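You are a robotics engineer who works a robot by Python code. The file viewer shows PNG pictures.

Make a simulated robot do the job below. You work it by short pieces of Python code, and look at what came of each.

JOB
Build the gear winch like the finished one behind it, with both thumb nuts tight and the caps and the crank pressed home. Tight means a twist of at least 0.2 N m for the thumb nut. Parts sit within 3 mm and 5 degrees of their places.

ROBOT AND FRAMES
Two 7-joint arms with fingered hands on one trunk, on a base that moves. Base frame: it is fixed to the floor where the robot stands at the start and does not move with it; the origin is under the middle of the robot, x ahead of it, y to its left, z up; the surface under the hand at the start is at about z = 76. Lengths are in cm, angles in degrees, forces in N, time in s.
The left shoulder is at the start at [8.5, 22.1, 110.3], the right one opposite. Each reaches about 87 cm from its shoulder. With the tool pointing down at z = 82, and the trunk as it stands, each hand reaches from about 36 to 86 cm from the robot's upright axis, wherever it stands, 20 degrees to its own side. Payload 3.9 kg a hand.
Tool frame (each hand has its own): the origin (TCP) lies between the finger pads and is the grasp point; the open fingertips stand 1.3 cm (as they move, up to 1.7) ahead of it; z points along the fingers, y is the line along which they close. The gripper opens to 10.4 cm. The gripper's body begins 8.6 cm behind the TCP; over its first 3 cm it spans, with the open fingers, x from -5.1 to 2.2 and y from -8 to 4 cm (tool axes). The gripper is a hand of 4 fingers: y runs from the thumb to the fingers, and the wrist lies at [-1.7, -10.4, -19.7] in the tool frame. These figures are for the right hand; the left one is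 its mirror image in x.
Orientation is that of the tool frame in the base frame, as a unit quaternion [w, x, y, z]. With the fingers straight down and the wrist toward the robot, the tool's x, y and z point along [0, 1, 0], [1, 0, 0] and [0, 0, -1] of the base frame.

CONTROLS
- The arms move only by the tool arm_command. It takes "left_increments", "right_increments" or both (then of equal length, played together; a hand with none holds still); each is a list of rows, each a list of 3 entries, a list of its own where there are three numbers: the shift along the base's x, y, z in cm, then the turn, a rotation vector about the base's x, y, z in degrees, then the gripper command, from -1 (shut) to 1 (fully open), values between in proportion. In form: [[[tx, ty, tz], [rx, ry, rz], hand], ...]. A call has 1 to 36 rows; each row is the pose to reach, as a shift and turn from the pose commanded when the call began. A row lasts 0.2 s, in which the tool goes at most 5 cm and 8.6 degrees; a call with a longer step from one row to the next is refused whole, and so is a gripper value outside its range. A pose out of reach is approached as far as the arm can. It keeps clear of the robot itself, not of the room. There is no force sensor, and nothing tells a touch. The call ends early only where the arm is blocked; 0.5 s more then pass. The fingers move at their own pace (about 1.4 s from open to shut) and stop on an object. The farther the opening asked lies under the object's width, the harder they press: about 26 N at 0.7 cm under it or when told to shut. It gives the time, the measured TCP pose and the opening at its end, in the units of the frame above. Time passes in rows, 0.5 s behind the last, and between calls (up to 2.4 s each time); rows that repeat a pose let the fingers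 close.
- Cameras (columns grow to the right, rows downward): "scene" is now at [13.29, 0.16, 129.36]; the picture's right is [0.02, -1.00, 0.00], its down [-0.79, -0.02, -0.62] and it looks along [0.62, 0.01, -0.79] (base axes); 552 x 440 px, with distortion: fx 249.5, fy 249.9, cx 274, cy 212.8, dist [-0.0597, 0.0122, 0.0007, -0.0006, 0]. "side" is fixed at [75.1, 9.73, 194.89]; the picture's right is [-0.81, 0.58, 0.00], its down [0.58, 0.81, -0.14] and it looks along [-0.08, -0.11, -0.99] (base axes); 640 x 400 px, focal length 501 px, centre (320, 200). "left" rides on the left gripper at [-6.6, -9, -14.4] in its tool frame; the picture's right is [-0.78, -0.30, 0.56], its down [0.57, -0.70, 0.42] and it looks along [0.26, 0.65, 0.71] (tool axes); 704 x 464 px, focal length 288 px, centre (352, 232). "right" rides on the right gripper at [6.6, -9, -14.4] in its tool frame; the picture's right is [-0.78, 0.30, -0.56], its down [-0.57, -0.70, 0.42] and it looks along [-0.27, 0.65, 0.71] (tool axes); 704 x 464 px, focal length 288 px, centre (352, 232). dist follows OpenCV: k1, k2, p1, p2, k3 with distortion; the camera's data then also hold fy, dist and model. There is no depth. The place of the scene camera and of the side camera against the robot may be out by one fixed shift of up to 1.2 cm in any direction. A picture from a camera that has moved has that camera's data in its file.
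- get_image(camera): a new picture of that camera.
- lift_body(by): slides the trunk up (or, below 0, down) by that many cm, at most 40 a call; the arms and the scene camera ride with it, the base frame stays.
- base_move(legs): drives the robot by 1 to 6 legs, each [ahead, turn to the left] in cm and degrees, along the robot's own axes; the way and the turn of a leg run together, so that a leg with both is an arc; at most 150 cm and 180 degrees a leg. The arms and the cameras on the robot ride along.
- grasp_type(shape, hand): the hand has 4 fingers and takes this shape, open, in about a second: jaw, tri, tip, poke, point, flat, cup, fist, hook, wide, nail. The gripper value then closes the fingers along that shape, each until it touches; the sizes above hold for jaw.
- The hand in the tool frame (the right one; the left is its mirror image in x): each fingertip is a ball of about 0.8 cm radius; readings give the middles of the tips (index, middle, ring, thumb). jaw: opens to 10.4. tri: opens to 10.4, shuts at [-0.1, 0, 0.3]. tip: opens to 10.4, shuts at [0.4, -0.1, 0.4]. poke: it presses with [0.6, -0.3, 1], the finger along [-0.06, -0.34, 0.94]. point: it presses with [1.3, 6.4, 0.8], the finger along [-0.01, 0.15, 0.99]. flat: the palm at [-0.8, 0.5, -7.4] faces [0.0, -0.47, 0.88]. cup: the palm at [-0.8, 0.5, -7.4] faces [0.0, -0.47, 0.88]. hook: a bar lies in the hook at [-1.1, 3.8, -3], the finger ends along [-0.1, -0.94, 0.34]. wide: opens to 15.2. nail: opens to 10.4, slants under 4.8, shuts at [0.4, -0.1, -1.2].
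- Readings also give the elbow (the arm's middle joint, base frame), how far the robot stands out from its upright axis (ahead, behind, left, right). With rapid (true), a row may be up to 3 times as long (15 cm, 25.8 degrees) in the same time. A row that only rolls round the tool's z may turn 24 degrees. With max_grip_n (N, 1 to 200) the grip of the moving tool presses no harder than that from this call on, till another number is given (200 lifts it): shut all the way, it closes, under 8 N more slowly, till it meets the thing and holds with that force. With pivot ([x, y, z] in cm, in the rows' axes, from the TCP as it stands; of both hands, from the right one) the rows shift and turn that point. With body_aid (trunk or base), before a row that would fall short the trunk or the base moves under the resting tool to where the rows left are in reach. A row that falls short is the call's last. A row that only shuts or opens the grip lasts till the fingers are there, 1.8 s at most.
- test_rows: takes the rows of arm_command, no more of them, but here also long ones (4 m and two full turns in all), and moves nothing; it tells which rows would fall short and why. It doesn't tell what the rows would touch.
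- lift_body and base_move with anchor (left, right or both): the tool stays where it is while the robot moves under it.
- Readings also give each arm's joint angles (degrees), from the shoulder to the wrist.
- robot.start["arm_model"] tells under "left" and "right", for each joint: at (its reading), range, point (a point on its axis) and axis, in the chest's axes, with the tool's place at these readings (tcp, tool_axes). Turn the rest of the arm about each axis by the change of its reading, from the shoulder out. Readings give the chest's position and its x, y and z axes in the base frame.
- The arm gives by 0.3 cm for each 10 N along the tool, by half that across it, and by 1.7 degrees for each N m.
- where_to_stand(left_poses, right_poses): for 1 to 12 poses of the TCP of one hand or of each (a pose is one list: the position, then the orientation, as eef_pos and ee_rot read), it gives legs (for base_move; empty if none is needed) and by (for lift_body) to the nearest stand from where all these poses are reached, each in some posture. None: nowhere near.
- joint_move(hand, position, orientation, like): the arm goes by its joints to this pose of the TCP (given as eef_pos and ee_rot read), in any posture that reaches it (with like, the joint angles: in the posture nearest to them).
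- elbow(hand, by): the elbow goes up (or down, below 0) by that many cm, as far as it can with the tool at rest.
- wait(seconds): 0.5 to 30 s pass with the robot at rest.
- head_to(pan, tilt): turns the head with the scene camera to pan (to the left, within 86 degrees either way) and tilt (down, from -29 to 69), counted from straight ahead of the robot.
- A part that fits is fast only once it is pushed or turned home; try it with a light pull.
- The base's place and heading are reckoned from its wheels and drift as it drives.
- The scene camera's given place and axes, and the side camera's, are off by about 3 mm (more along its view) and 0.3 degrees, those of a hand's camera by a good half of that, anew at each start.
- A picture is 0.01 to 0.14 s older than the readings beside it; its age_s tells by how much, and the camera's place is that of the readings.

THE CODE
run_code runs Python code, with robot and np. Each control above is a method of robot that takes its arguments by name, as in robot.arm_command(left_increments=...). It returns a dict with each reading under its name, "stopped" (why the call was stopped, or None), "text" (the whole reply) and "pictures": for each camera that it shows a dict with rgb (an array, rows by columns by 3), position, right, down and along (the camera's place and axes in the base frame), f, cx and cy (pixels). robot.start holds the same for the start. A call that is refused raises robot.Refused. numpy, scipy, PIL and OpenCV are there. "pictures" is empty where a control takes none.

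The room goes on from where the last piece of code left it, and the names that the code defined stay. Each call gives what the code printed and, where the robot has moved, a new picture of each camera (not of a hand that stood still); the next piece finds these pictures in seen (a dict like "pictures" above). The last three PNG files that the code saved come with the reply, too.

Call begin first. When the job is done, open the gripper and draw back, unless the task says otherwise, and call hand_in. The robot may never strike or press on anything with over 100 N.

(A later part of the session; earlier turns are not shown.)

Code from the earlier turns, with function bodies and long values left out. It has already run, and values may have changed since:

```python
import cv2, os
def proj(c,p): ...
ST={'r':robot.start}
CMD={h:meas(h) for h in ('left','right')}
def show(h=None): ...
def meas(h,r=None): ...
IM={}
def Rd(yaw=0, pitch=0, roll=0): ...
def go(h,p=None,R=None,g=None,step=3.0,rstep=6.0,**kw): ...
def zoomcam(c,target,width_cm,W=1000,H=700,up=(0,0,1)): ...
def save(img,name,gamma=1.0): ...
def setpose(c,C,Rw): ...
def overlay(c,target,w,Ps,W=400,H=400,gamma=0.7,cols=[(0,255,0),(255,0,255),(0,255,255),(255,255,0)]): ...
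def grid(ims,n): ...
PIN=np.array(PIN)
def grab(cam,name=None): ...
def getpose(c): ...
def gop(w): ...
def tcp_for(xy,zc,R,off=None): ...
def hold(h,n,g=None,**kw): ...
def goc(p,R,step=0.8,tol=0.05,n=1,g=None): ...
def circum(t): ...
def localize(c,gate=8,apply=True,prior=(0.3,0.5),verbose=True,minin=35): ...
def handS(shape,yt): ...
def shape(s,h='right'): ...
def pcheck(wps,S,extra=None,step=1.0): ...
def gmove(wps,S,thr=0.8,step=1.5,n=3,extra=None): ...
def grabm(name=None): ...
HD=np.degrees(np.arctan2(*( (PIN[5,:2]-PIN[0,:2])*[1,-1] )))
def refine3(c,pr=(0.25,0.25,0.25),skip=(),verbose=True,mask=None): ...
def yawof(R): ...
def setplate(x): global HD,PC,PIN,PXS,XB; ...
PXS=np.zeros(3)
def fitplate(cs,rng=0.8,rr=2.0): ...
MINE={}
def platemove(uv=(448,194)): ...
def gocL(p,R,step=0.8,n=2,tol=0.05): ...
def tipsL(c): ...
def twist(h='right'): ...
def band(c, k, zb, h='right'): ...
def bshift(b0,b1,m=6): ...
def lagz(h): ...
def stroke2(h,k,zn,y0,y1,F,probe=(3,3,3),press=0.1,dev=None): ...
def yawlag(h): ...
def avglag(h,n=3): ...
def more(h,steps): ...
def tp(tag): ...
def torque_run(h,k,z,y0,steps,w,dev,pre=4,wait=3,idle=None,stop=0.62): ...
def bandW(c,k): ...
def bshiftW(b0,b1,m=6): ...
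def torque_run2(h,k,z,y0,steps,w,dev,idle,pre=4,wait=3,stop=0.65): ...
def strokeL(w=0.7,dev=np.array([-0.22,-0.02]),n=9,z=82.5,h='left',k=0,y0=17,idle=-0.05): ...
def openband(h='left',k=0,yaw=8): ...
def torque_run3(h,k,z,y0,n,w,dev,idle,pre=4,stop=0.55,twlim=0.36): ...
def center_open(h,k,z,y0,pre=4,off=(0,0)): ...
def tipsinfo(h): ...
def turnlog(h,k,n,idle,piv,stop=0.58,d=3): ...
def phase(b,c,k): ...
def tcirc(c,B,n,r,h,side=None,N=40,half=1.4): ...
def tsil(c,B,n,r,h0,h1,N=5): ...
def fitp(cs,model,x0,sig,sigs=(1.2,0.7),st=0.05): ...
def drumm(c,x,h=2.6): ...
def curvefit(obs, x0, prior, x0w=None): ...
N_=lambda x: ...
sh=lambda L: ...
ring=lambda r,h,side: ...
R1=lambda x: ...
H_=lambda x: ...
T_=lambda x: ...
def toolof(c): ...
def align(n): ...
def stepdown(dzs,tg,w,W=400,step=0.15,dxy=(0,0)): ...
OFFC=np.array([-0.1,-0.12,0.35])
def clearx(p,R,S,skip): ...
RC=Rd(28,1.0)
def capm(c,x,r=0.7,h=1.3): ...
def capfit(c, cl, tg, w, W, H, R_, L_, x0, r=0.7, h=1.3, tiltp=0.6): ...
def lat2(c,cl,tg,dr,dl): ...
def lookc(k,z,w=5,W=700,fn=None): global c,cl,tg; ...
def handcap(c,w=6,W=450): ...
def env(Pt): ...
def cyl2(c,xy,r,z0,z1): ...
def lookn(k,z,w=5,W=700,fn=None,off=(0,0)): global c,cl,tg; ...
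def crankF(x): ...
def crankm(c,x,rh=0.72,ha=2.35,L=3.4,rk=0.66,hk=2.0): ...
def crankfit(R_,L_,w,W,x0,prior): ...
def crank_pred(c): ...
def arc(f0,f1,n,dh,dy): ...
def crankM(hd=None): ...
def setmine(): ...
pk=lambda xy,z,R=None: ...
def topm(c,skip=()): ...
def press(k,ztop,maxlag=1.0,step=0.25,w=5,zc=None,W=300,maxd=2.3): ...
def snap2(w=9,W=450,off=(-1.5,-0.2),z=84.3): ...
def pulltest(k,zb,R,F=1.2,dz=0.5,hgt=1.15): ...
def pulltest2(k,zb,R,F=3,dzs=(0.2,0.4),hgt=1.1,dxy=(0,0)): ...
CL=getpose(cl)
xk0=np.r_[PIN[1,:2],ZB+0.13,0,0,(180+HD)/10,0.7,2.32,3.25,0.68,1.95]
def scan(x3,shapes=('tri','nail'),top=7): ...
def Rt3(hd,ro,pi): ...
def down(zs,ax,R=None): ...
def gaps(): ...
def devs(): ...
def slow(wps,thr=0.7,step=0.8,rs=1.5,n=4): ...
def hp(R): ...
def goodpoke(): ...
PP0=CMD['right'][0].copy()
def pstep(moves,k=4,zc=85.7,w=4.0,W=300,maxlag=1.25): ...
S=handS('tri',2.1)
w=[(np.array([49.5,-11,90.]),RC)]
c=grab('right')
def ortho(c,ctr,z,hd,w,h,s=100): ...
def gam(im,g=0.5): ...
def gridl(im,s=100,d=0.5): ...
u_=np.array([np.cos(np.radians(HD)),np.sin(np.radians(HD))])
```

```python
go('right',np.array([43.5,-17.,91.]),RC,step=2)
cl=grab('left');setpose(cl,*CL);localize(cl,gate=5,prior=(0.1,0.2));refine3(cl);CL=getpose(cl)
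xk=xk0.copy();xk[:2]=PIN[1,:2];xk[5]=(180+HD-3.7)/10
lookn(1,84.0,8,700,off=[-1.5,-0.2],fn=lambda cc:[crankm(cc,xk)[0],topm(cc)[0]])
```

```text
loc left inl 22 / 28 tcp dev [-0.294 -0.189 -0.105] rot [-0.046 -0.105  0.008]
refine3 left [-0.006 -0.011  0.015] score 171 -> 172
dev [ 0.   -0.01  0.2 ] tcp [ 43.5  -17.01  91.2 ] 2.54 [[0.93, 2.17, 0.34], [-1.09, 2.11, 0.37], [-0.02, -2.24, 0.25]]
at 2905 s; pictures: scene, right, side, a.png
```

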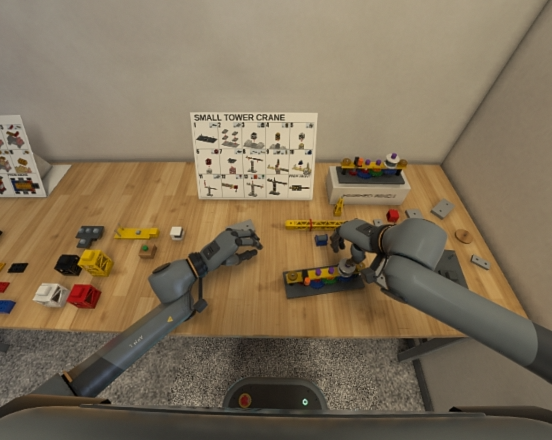

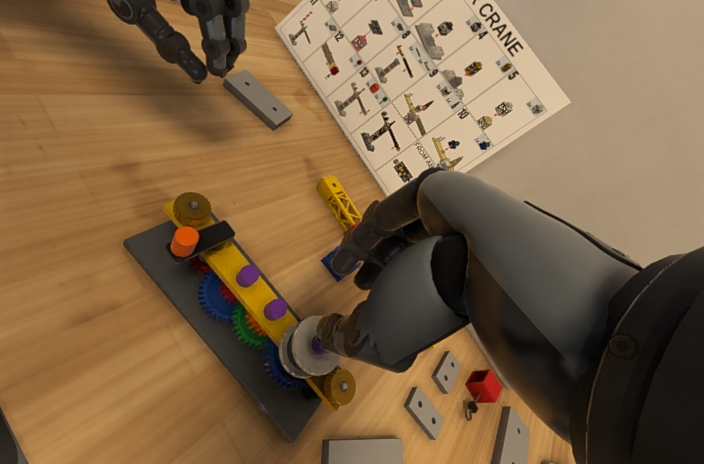

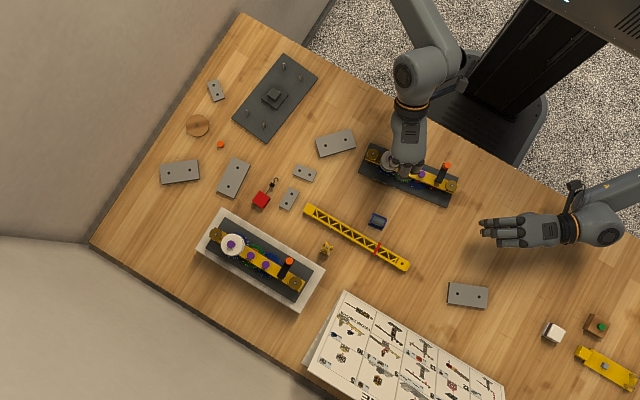

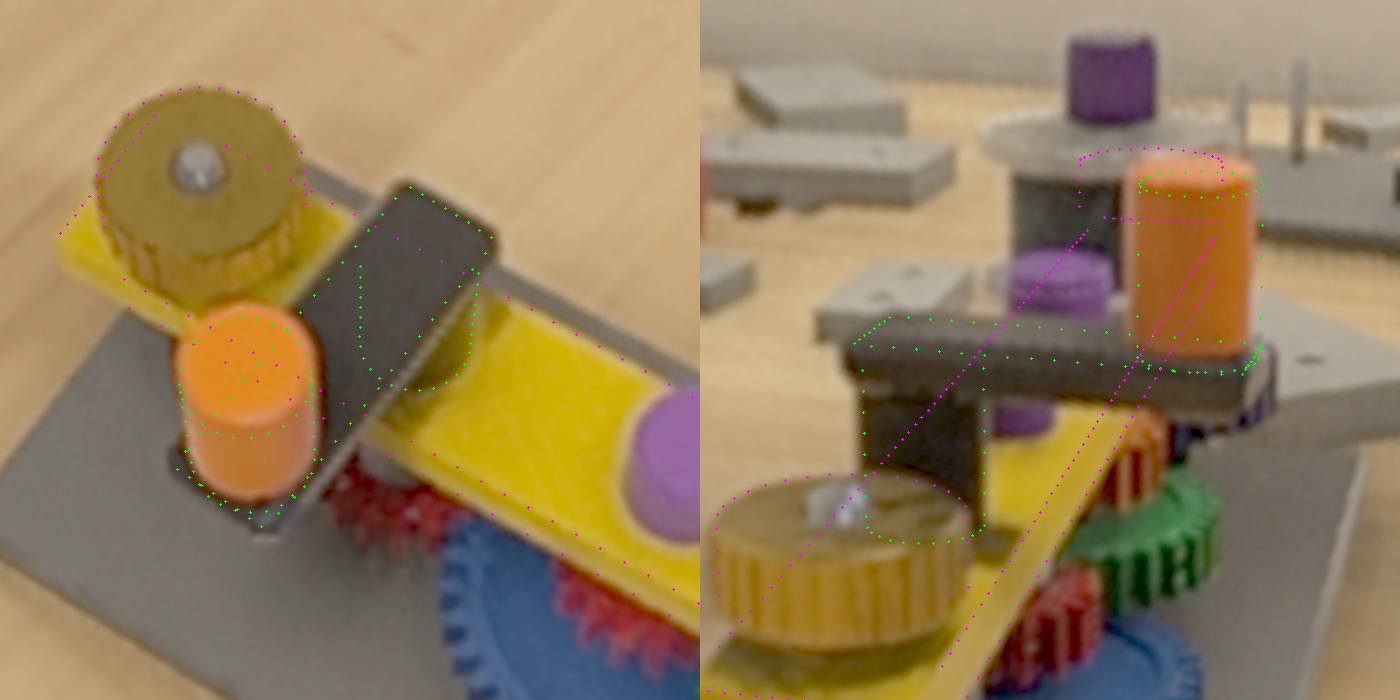

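```python
def lean(cc,ctr,r,h0,h1,w=4,W=600,col=None):
    z=zoomcam(cc,ctr,w,W,W);im=z['rgb'].astype(float);g=cv2.GaussianBlur(im,(0,0),3);gx=np.linalg.norm(cv2.Sobel(g,cv2.CV_64F,1,0),axis=2)
    d=ctr-cc['position'];d[2]=0;d/=np.linalg.norm(d);e=np.array([d[1],-d[0],0]);out=[];vis_=gam(z['rgb'],0.6).copy()
    for sg in(-1,1):
        hs=np.linspace(h0,h1,25);o=[]
        for h in hs:
            u,v=proj(z,np.r_[ctr[:2],h]+sg*r*e);ui=int(round(u));vi=int(round(v));seg_=gx[vi,ui-28:ui+29];i=seg_.argmax();o.append((ui-28+i-u)*w/W);cv2.circle(vis_,(ui-28+i,vi),1,(0,255,0),-1)
        p=np.polyfit(hs,o,1);out.append((np.degrees(p[0]).round(1),np.mean(o).round(2),np.std(o-np.polyval(p,hs)).round(3)))
    print(out,'mean lean %.1f'%((out[0][0]+out[1][0])/2),'right dir',e[:2].round(2));return vis_
n_,d_,e_=crankF(xk);K=xk[:3]+d_*3.22
ims=[lean(cl,np.r_[K[:2],85.2],0.66,84.5,85.9),lean(cl,np.r_[PIN[1,:2],82.8],0.72,82.5,83.3),lean(c,np.r_[K[:2],85.2],0.68,84.4,85.9)]
save(grid(ims,3),'a.png')
```

```text
[(np.float64(-4.2), np.float64(-0.13), np.float64(0.024)), (np.float64(1.2), np.float64(-0.05), np.float64(0.051))] mean lean -1.5 right dir [-0.96 -0.29]
[(np.float64(-0.3), np.float64(-0.07), np.float64(0.009)), (np.float64(-3.8), np.float64(-0.04), np.float64(0.011))] mean lean -2.0 right dir [-0.91 -0.4 ]
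[(np.float64(0.9), np.float64(-0.02), np.float64(0.005)), (np.float64(0.2), np.float64(0.03), np.float64(0.004))] mean lean 0.6 right dir [ 0.73 -0.69]
at 2905 s; pictures: a.png
```

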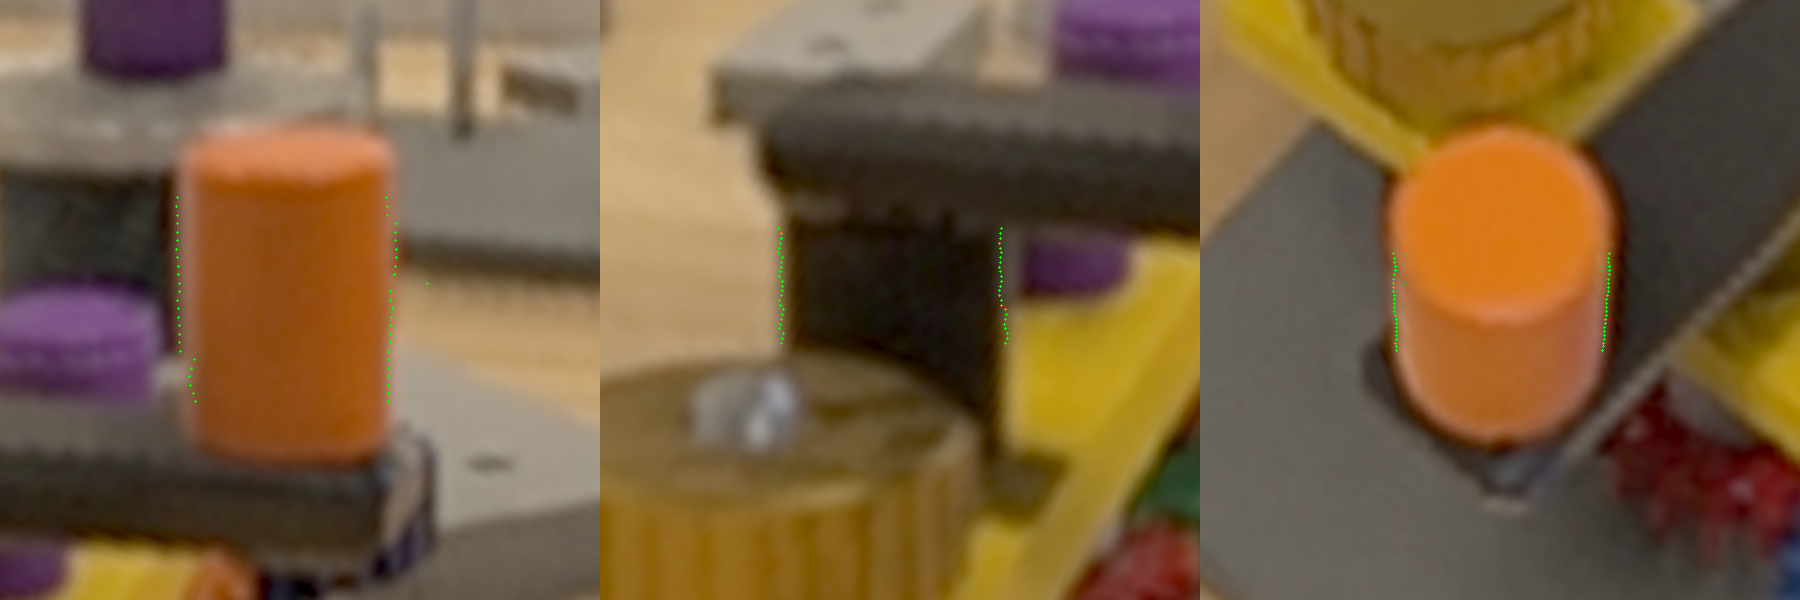

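```python
w=[(np.array([52,-26,97.]),RC),(np.array([68,-35,102.]),RC)]
pcheck(w,S);gmove(w,S,thr=3,step=2.5)
c=grab('right');localize(c);IM['final_model']=c
print(c['position'])
save(grid([gridl(gam(ortho(c,np.array([76.3,-27.2]),92.45,0,7,8))),gridl(gam(ortho(c,np.array([76.3,-27.2]),90.0,0,7,8)))],2),'a.png')
```

```text
pcheck (4.51, 'cap4', 10, 71, array([ 44.1, -17.6,  91.4])) ikerr 0.00 [ 41.  60. -30.  85.  75. -62.  -8.]
min clear 4.92 now (np.float64(8.750902234189319), 'crank', np.int64(19))
loc right inl 129 / 174 tcp dev [-0.063  0.022  0.116] rot [0.003 0.03  0.006]
[ 56.937 -33.403 116.379]
at 2909 s; pictures: scene, right, side, a.png
```

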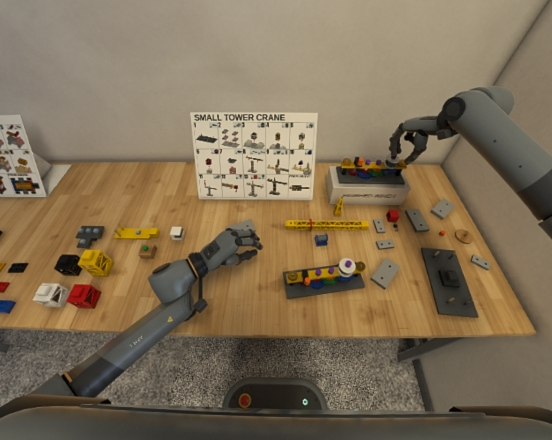

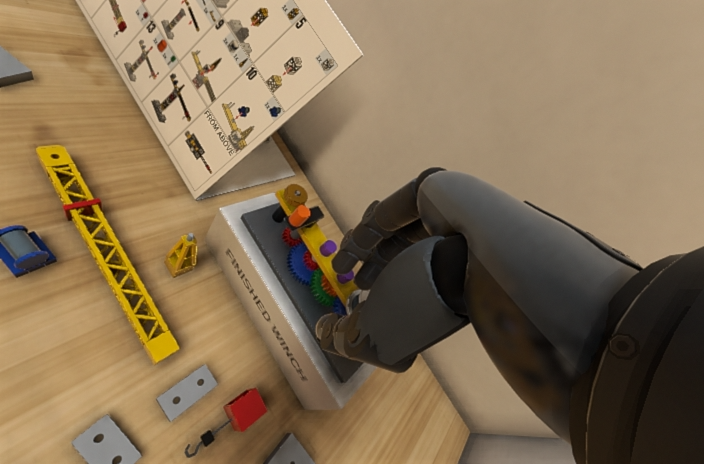

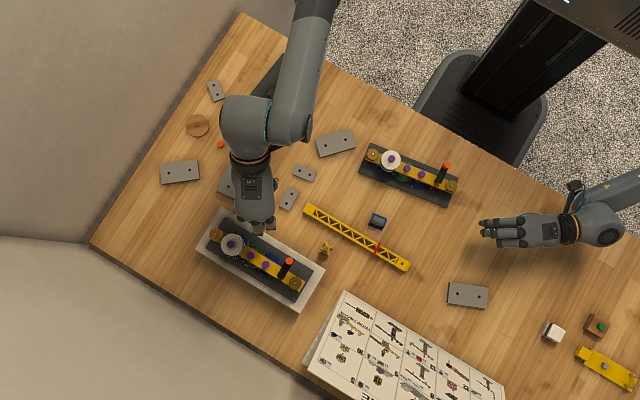

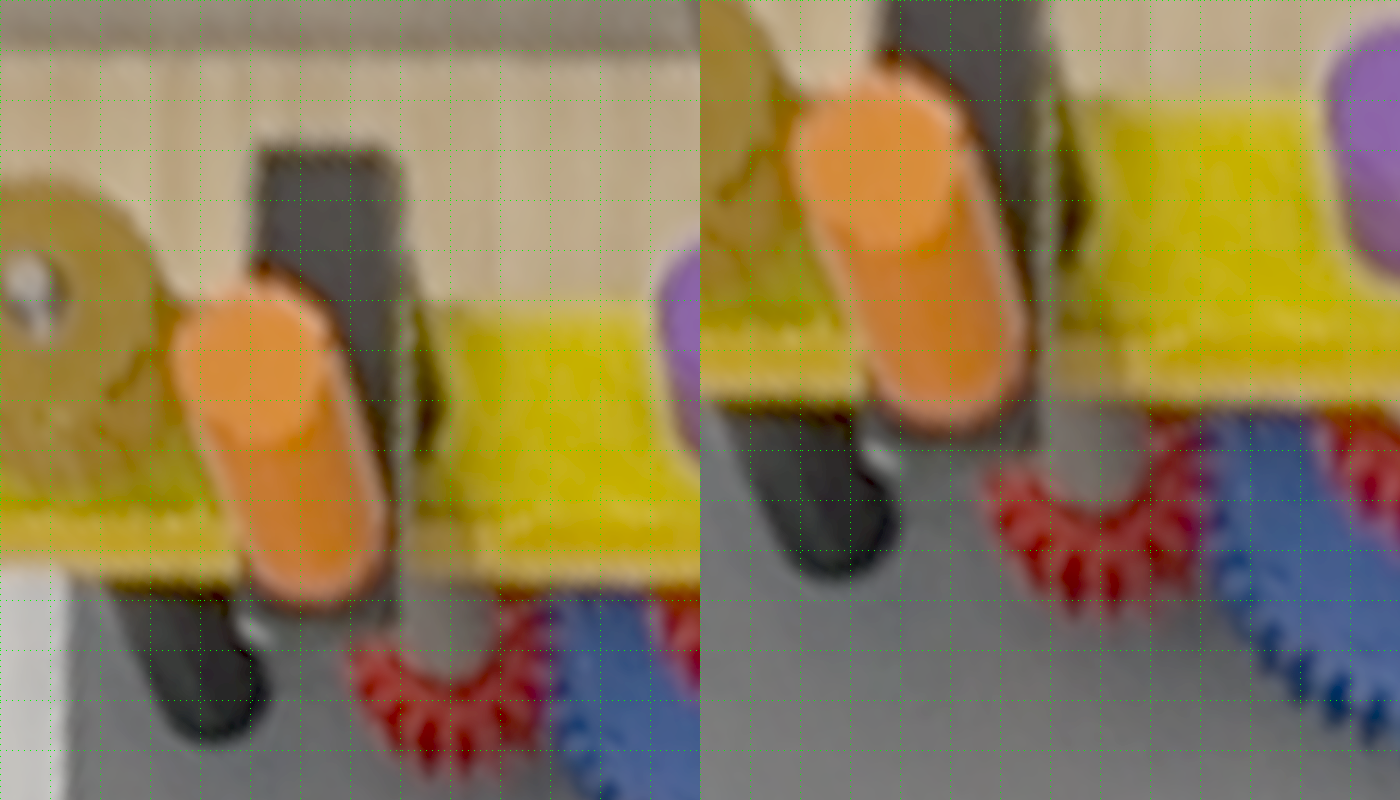

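```python
RH=Rd(12,1);G=np.array([-0.1,-0.1,0.35])
hk=np.radians(180+HD-3.7);KH=PIN[1,:2]+3.22*np.array([np.cos(hk),np.sin(hk)]);print(KH)
w=[(np.array([52,-24,97.]),RC),(np.array([44,-12,92.]),Rd(20,1)),(tcp_for(KH,88.5,RH,G),RH)]
pcheck(w,S);gmove(w,S,thr=1.0,step=2.5)
c=goc(tcp_for(KH,87.6,RH,G),RH,step=0.6);show('right')
lookn(1,85.0,8,700,off=[-2.2,-0.2],fn=lambda cc:[crankm(cc,xk)[0],topm(cc)[0]])
```

```text
[39.075 -8.366]
pcheck (1.69, 'khandle', 10, 71, array([39.1, -8.2, 88.9])) ikerr 0.00 [  4.  44. -57. 136.  -6. -76.  58.]
min clear 1.69 now (np.float64(1.7250882060736492), 'khandle', np.int64(10))
loc right inl 197 / 233 tcp dev [ 0.045 -0.032 -0.03 ] rot [-0.034 -0.005  0.205]
loc right inl 213 / 243 tcp dev [ 0.082 -0.058  0.037] rot [-0.026 -0.018  0.197]
right pos [39.318 -8.406 87.95 ] dev [ 0.213 -0.186 -0.028] drot [-0.018 -0.187  0.277] open 2.54 elbow [26.74, -33.03, 103.42] j [3.9, 44.7, -57.2, 134.3, -5.9, -74.2, 58.3]
dev [ 0.07 -0.05  0.03] tcp [39.18 -8.27 88.01] 2.54 [[0.93, 2.17, 0.34], [-1.09, 2.11, 0.37], [-0.02, -2.24, 0.25]]
at 2915 s; pictures: scene, right, side, a.png
```

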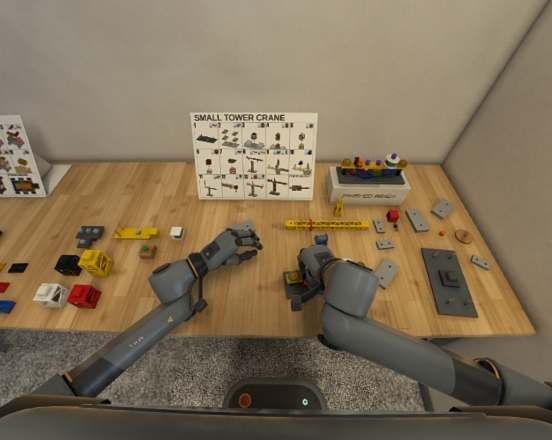

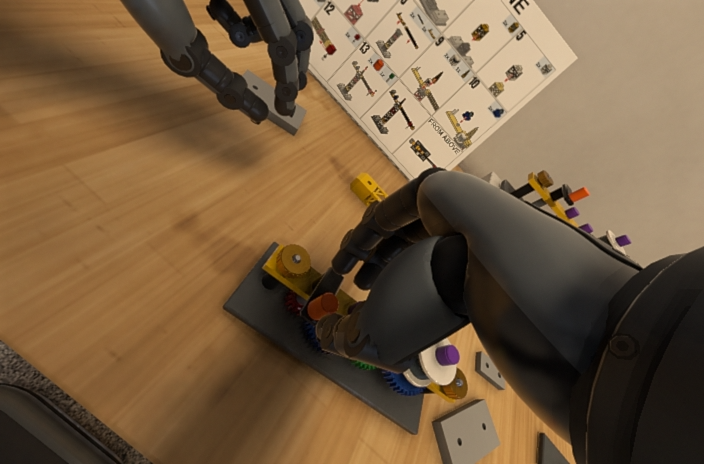

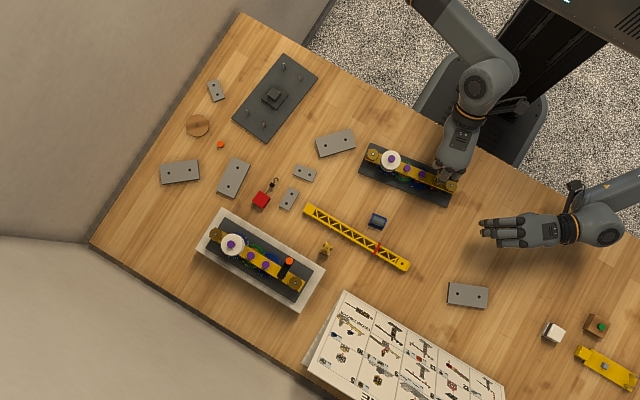

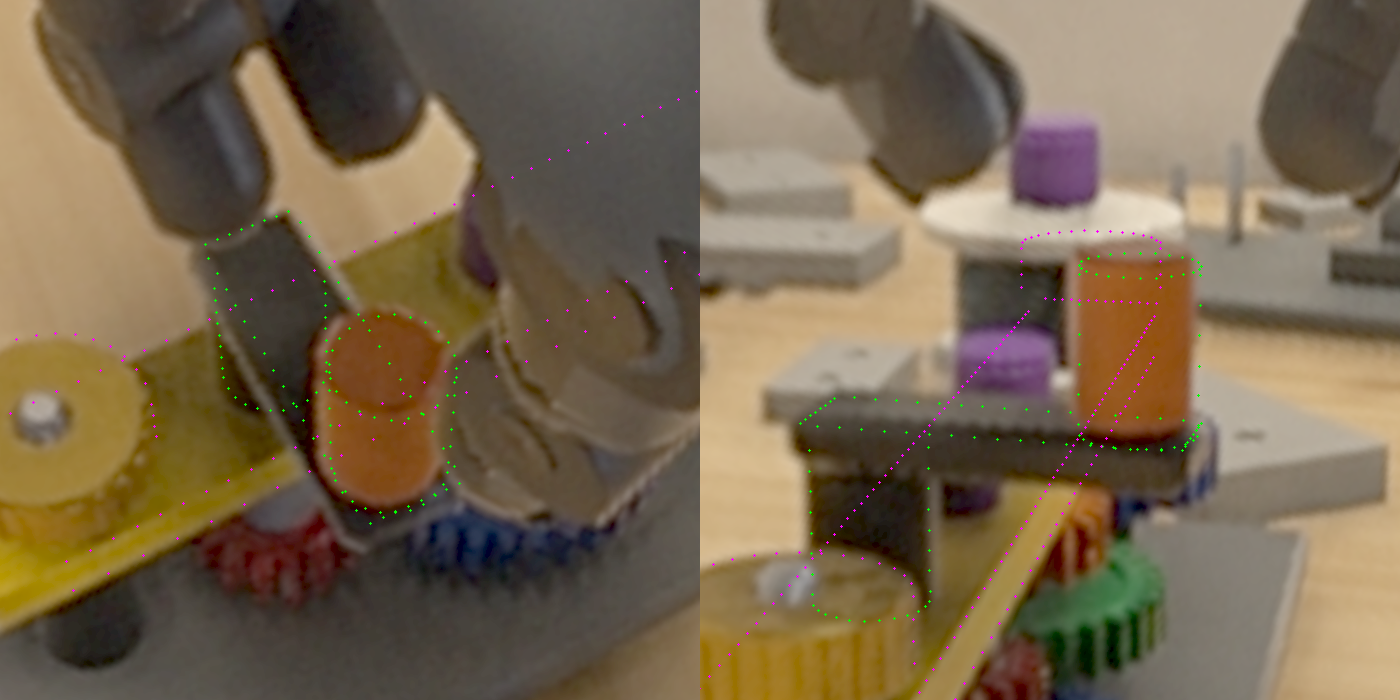

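```python
CLREF=cl
dxy=lat2(c,cl,np.r_[KH,85.],-0.14,-0.05);print(dxy)
off=toolof(c)[0]-CMD['right'][0];off[2]=0
go('right',tcp_for(KH+dxy,85.45,RH,G)-off,RH,step=0.4)
def kview(ims):
    c=grab('right');localize(c,verbose=False);cl=grab('left');setpose(cl,*CL);t=np.r_[PIN[1,:2]+[-1.8,-0.2],84.3]
    xt=xk.copy();xt[5]=(180+HD)/10
    ims+=[overlay(cc,t,7,[crankm(cc,xt)[0],topm(cc)[0]],440,440,0.5) for cc in(c,cl)];print(np.array(ST['r']['right_fingertips'])[[0,1,3]].tolist(),'r %.2f'%circum(ST['r']['right_fingertips'])[1])
ims=[];kview(ims)
hold('right',1,-1,max_grip_n=1.5);hold('right',10);kview(ims)
save(grid(ims[::2]+ims[1::2],2),'a.png')
```

```text
[0.007 0.151]
[[0.93, 2.17, 0.34], [-1.09, 2.11, 0.37], [-0.02, -2.24, 0.25]] r 2.31
[[0.73, 0.89, 0.4], [-1.05, 0.95, 0.34], [-0.05, -1.63, 0.24]] r 1.43
at 2920 s; pictures: scene, right, side, a.png
```

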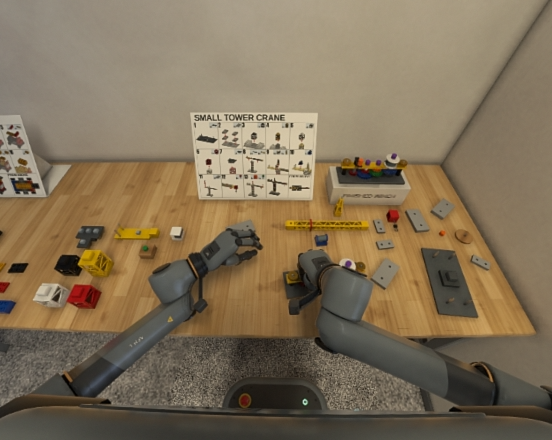

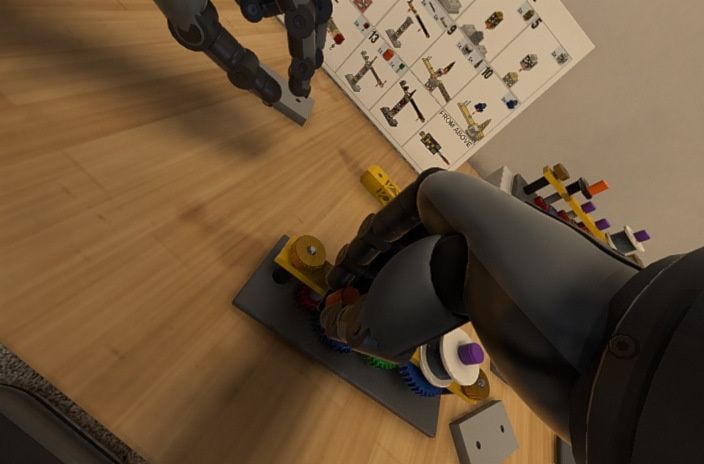

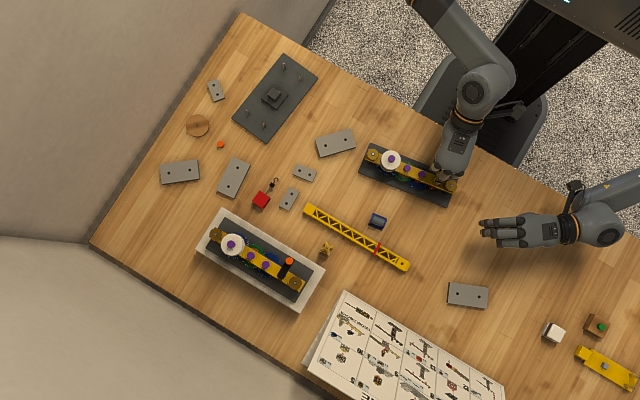

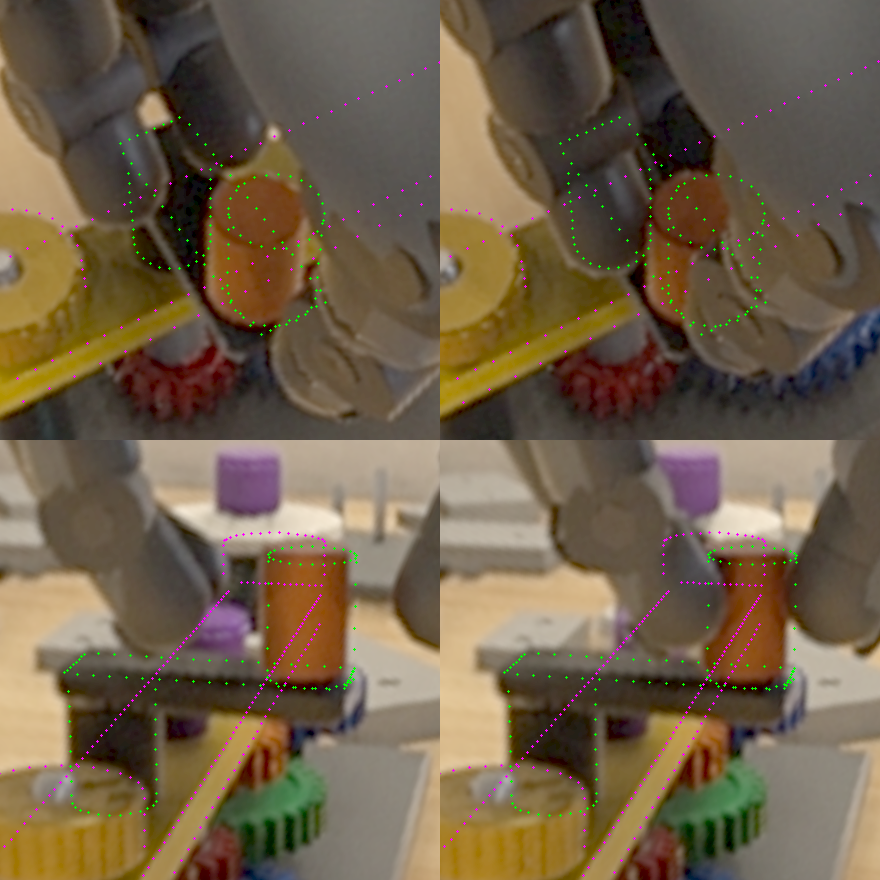

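```python
PK0=CMD['right'][0].copy();dk=np.array([0.11,-0.99,0]);ims=[]
for d in(0.1,0.2,0.3):
    go('right',PK0+dk*d,step=0.06);kview(ims)
save(grid(ims[::2]+ims[1::2],3),'a.png')
```

```text
[[0.88, 0.88, 0.38], [-1.14, 0.84, 0.36], [0.02, -1.41, 0.26]] r 1.36
[[0.73, 0.94, 0.39], [-1.14, 0.84, 0.36], [-0.03, -1.57, 0.3]] r 1.41
[[0.73, 0.94, 0.39], [-1.14, 0.84, 0.36], [-0.03, -1.57, 0.3]] r 1.41
at 2922 s; pictures: scene, right, side, a.png
```

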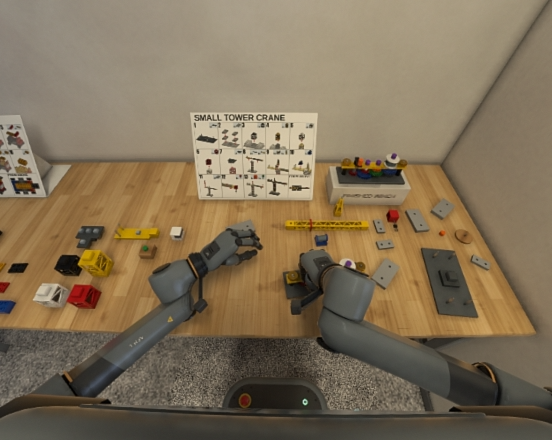

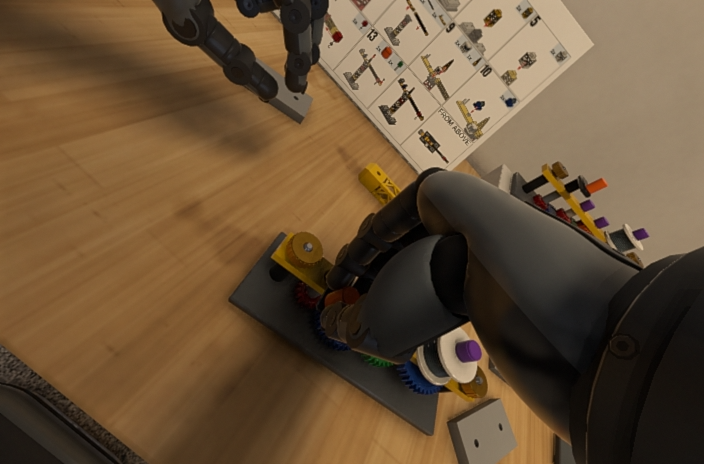

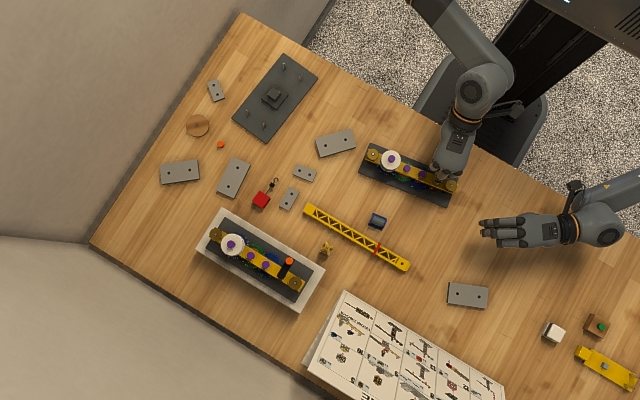

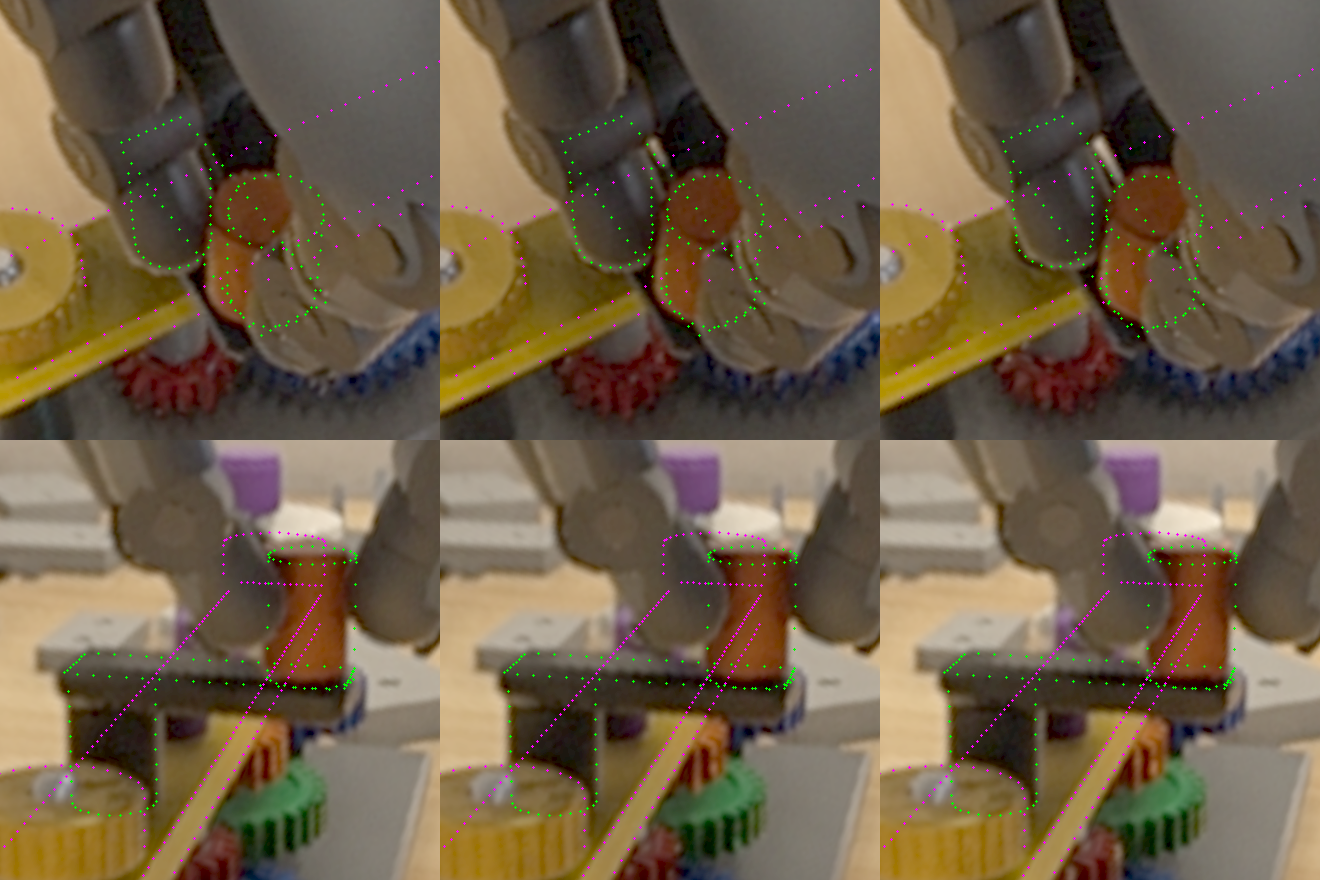

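```python
hold('right',1,gop(2.6),max_grip_n=5);hold('right',3)
go('right',CMD['right'][0]+[0,0,3.0],step=0.5)
def sidecmp():
    cl=grab('left');setpose(cl,*CL);t=np.r_[PIN[1,:2]+[-1.6,-0.2],84.0];xt=xk.copy();xt[5]=(180+HD)/10
    return [overlay(cc,t,7,[crankm(cc,xt)[0]],650,650,0.5) for cc in(CLREF,cl)]
def topcheck():
    gmove([(np.array([49.5,-11,91.]),RC)],S,thr=1.0,step=2)
    c=grab('right');localize(c)
    return gridl(gam(ortho(c,PIN[1,:2]-1.5*u_,84.1,HD,6.5,6.5)))
ims=sidecmp();go('right',CMD['right'][0]+[0,0,2.0],step=1);ims.append(topcheck());save(grid(ims,3),'a.png')
```

```text
min clear 3.45 now (np.float64(7.957707949178838), 'cap2', np.int64(10))
loc right inl 168 / 197 tcp dev [0.112 0.019 0.06 ] rot [ 0.174 -0.     0.041]
at 2929 s; pictures: scene, right, side, a.png
```

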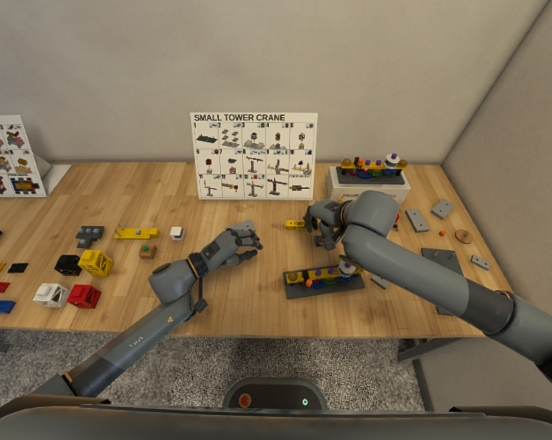

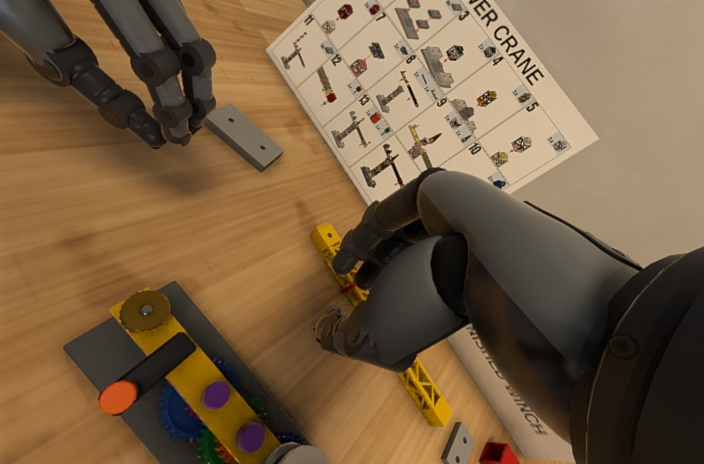

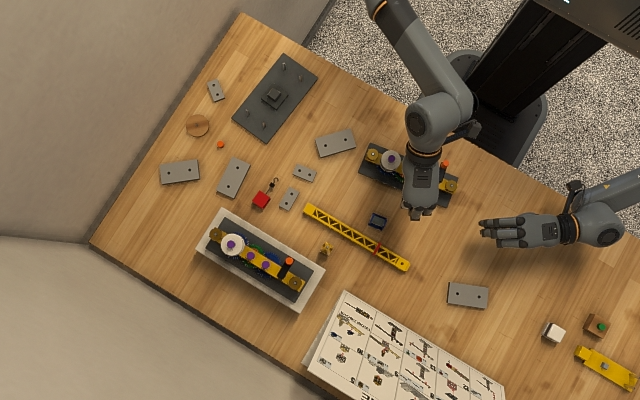

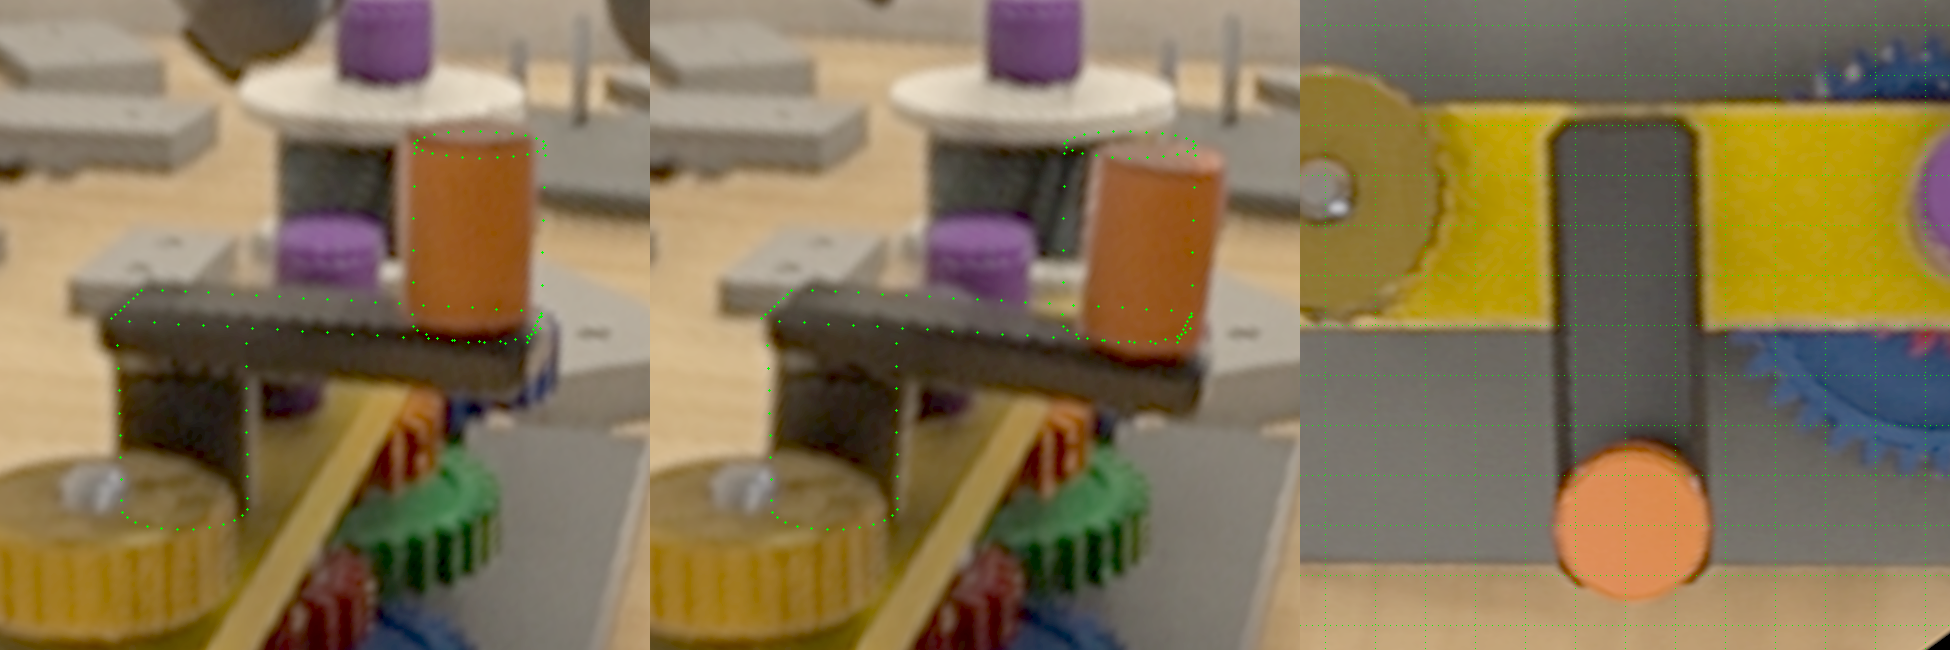

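```python
go('right',np.array([44,-10,94.]),Rd(38,12),step=2,rstep=4)
hold('right',1,max_grip_n=200)
for i in range(5):
    shape('tri');hold('right',1,gop(3.5+0.5*i));hold('right',2);shape('poke');hold('right',8);print(np.array(ST['r']['right_fingertips'])[[0,3]].tolist())
    if goodpoke(): break
PK=np.array(ST['r']['right_fingertips'][0]);RPk=Rd(46,26)
go('right',pk(PIN[1,:2],89),RPk,step=1.2,rstep=4)
c=goc(pk(PIN[1,:2],86.5),RPk,step=0.8);c=goc(pk(PIN[1,:2],84.65),RPk,step=0.5);print(ST['r']['right_fingertips'])
xt=xk.copy();xt[5]=(180+HD)/10
lookn(1,84.2,7,700,off=[-0.8,0],fn=lambda cc:[crankm(cc,xt)[0],np.array([np.r_[PIN[1,:2],z] for z in np.arange(84.1,86,0.2)]),topm(cc)[0]])
```

```text
[[0.73, 0.0, 0.29], [0.7, -0.42, -3.98]]
loc skipped 12
loc skipped 13
[[0.73, 0.0, 0.29], [-1.15, -0.26, -4.59], [-3.05, -0.75, -5.4], [0.7, -0.42, -3.98]]
dev [0. 0. 0.] tcp [42.72 -8.7  85.71] 0.0 [[0.73, 0.0, 0.29], [-1.15, -0.26, -4.59], [0.7, -0.42, -3.98]]
at 2941 s; pictures: scene, right, side, a.png
```

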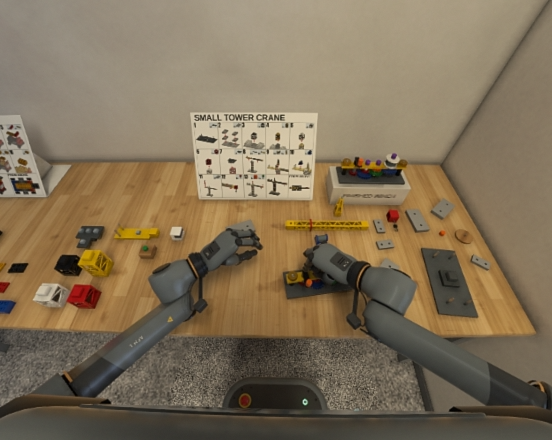

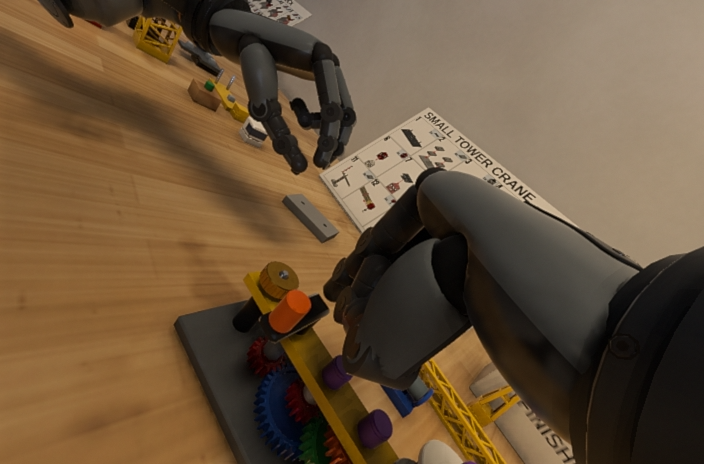

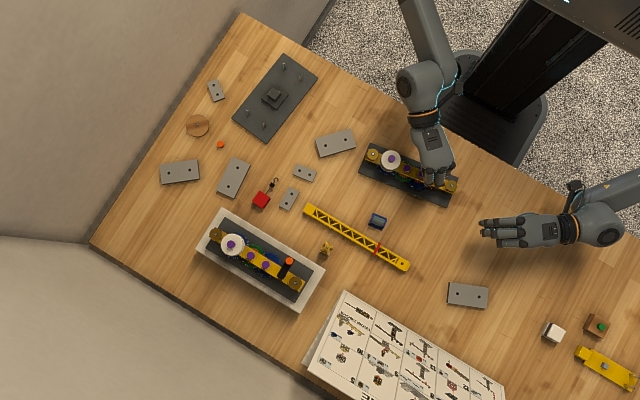

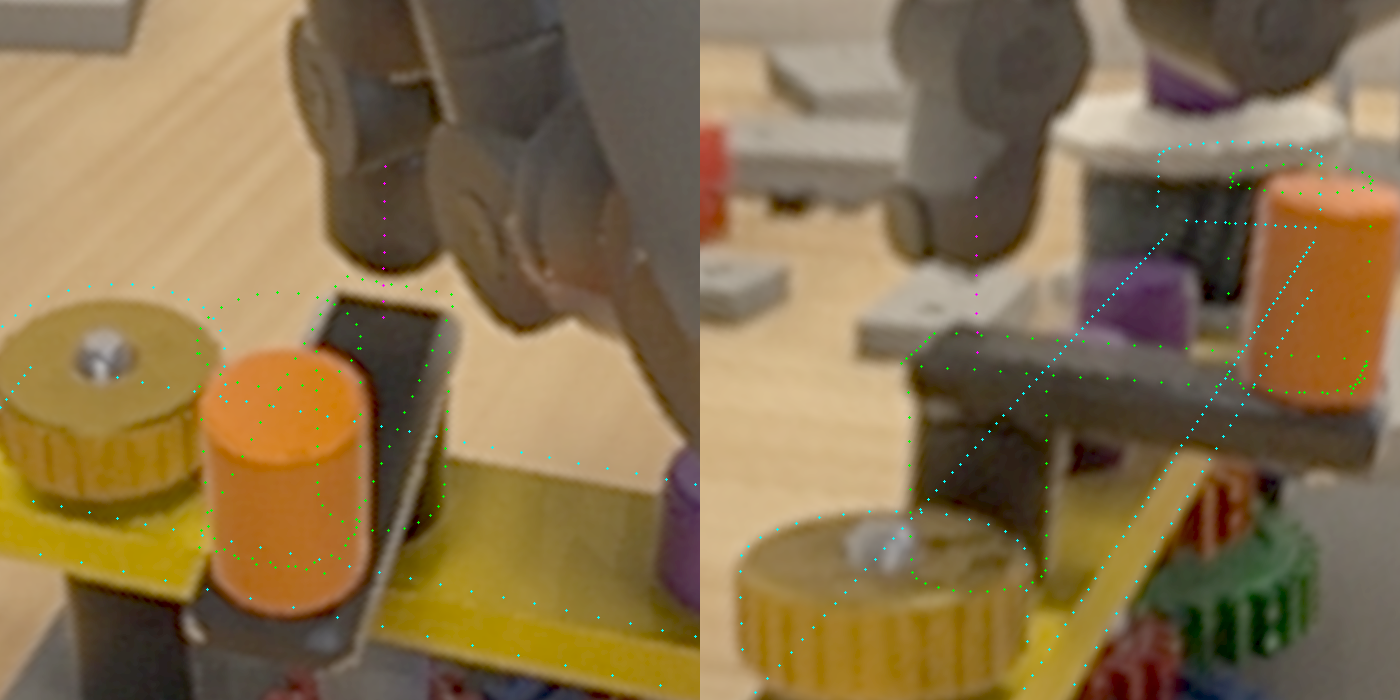

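```python
dxy=lat2(c,cl,np.r_[PIN[1,:2],84.2],0.0,0.1);print(dxy)
go('right',CMD['right'][0]+np.r_[dxy,-0.45],step=0.2)
PP0=CMD['right'][0].copy();PD0=meas('right')[0]-PP0;PT0=np.array(ST['r']['right_fingertips'][0])
def kstep(moves,w=7.0,W=400,maxlag=1.2):
    ims=[];tgp=np.r_[PIN[1,:2]+[-1.5,-0.2],84.2]
    for m in moves:
        go('right',CMD['right'][0]+m,step=0.13);dv=meas('right')[0]-CMD['right'][0]-PD0;t=np.array(ST['r']['right_fingertips'][0])
        print((CMD['right'][0]-PP0).round(2),'lag',dv.round(2),'F %.0f'%(dv[2]/0.03),'tip',t)
        c=grabm();refine3(c,verbose=False);cl=grab('left');setpose(cl,*CL)
        ims+=[overlay(cc,tgp,w,[crankm(cc,xt)[0]],W,W,0.5) for cc in(c,cl)]
        if dv[2]>maxlag or np.linalg.norm(t-PT0)>0.7: print('stop');break
    save(grid(ims[::2]+ims[1::2],len(ims)//2),'a.png')
kstep([np.array([0,0,-d]) for d in(0.3,0.2,0.15,0.15)])
```

```text
[-0.091 -0.04 ]
[ 0.   0.  -0.3] lag [-0.12 -0.03  0.07] F 2 tip [0.68 0.12 0.44]
[ 0.   0.  -0.5] lag [0.14 0.14 0.36] F 12 tip [0.69 0.03 0.3 ]
[ 0.    0.   -0.65] lag [0.17 0.17 0.46] F 15 tip [ 0.71 -0.04  0.29]
[ 0.   0.  -0.8] lag [0.15 0.15 0.61] F 20 tip [0.72 0.   0.3 ]
at 2945 s; pictures: scene, right, side, a.png
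```

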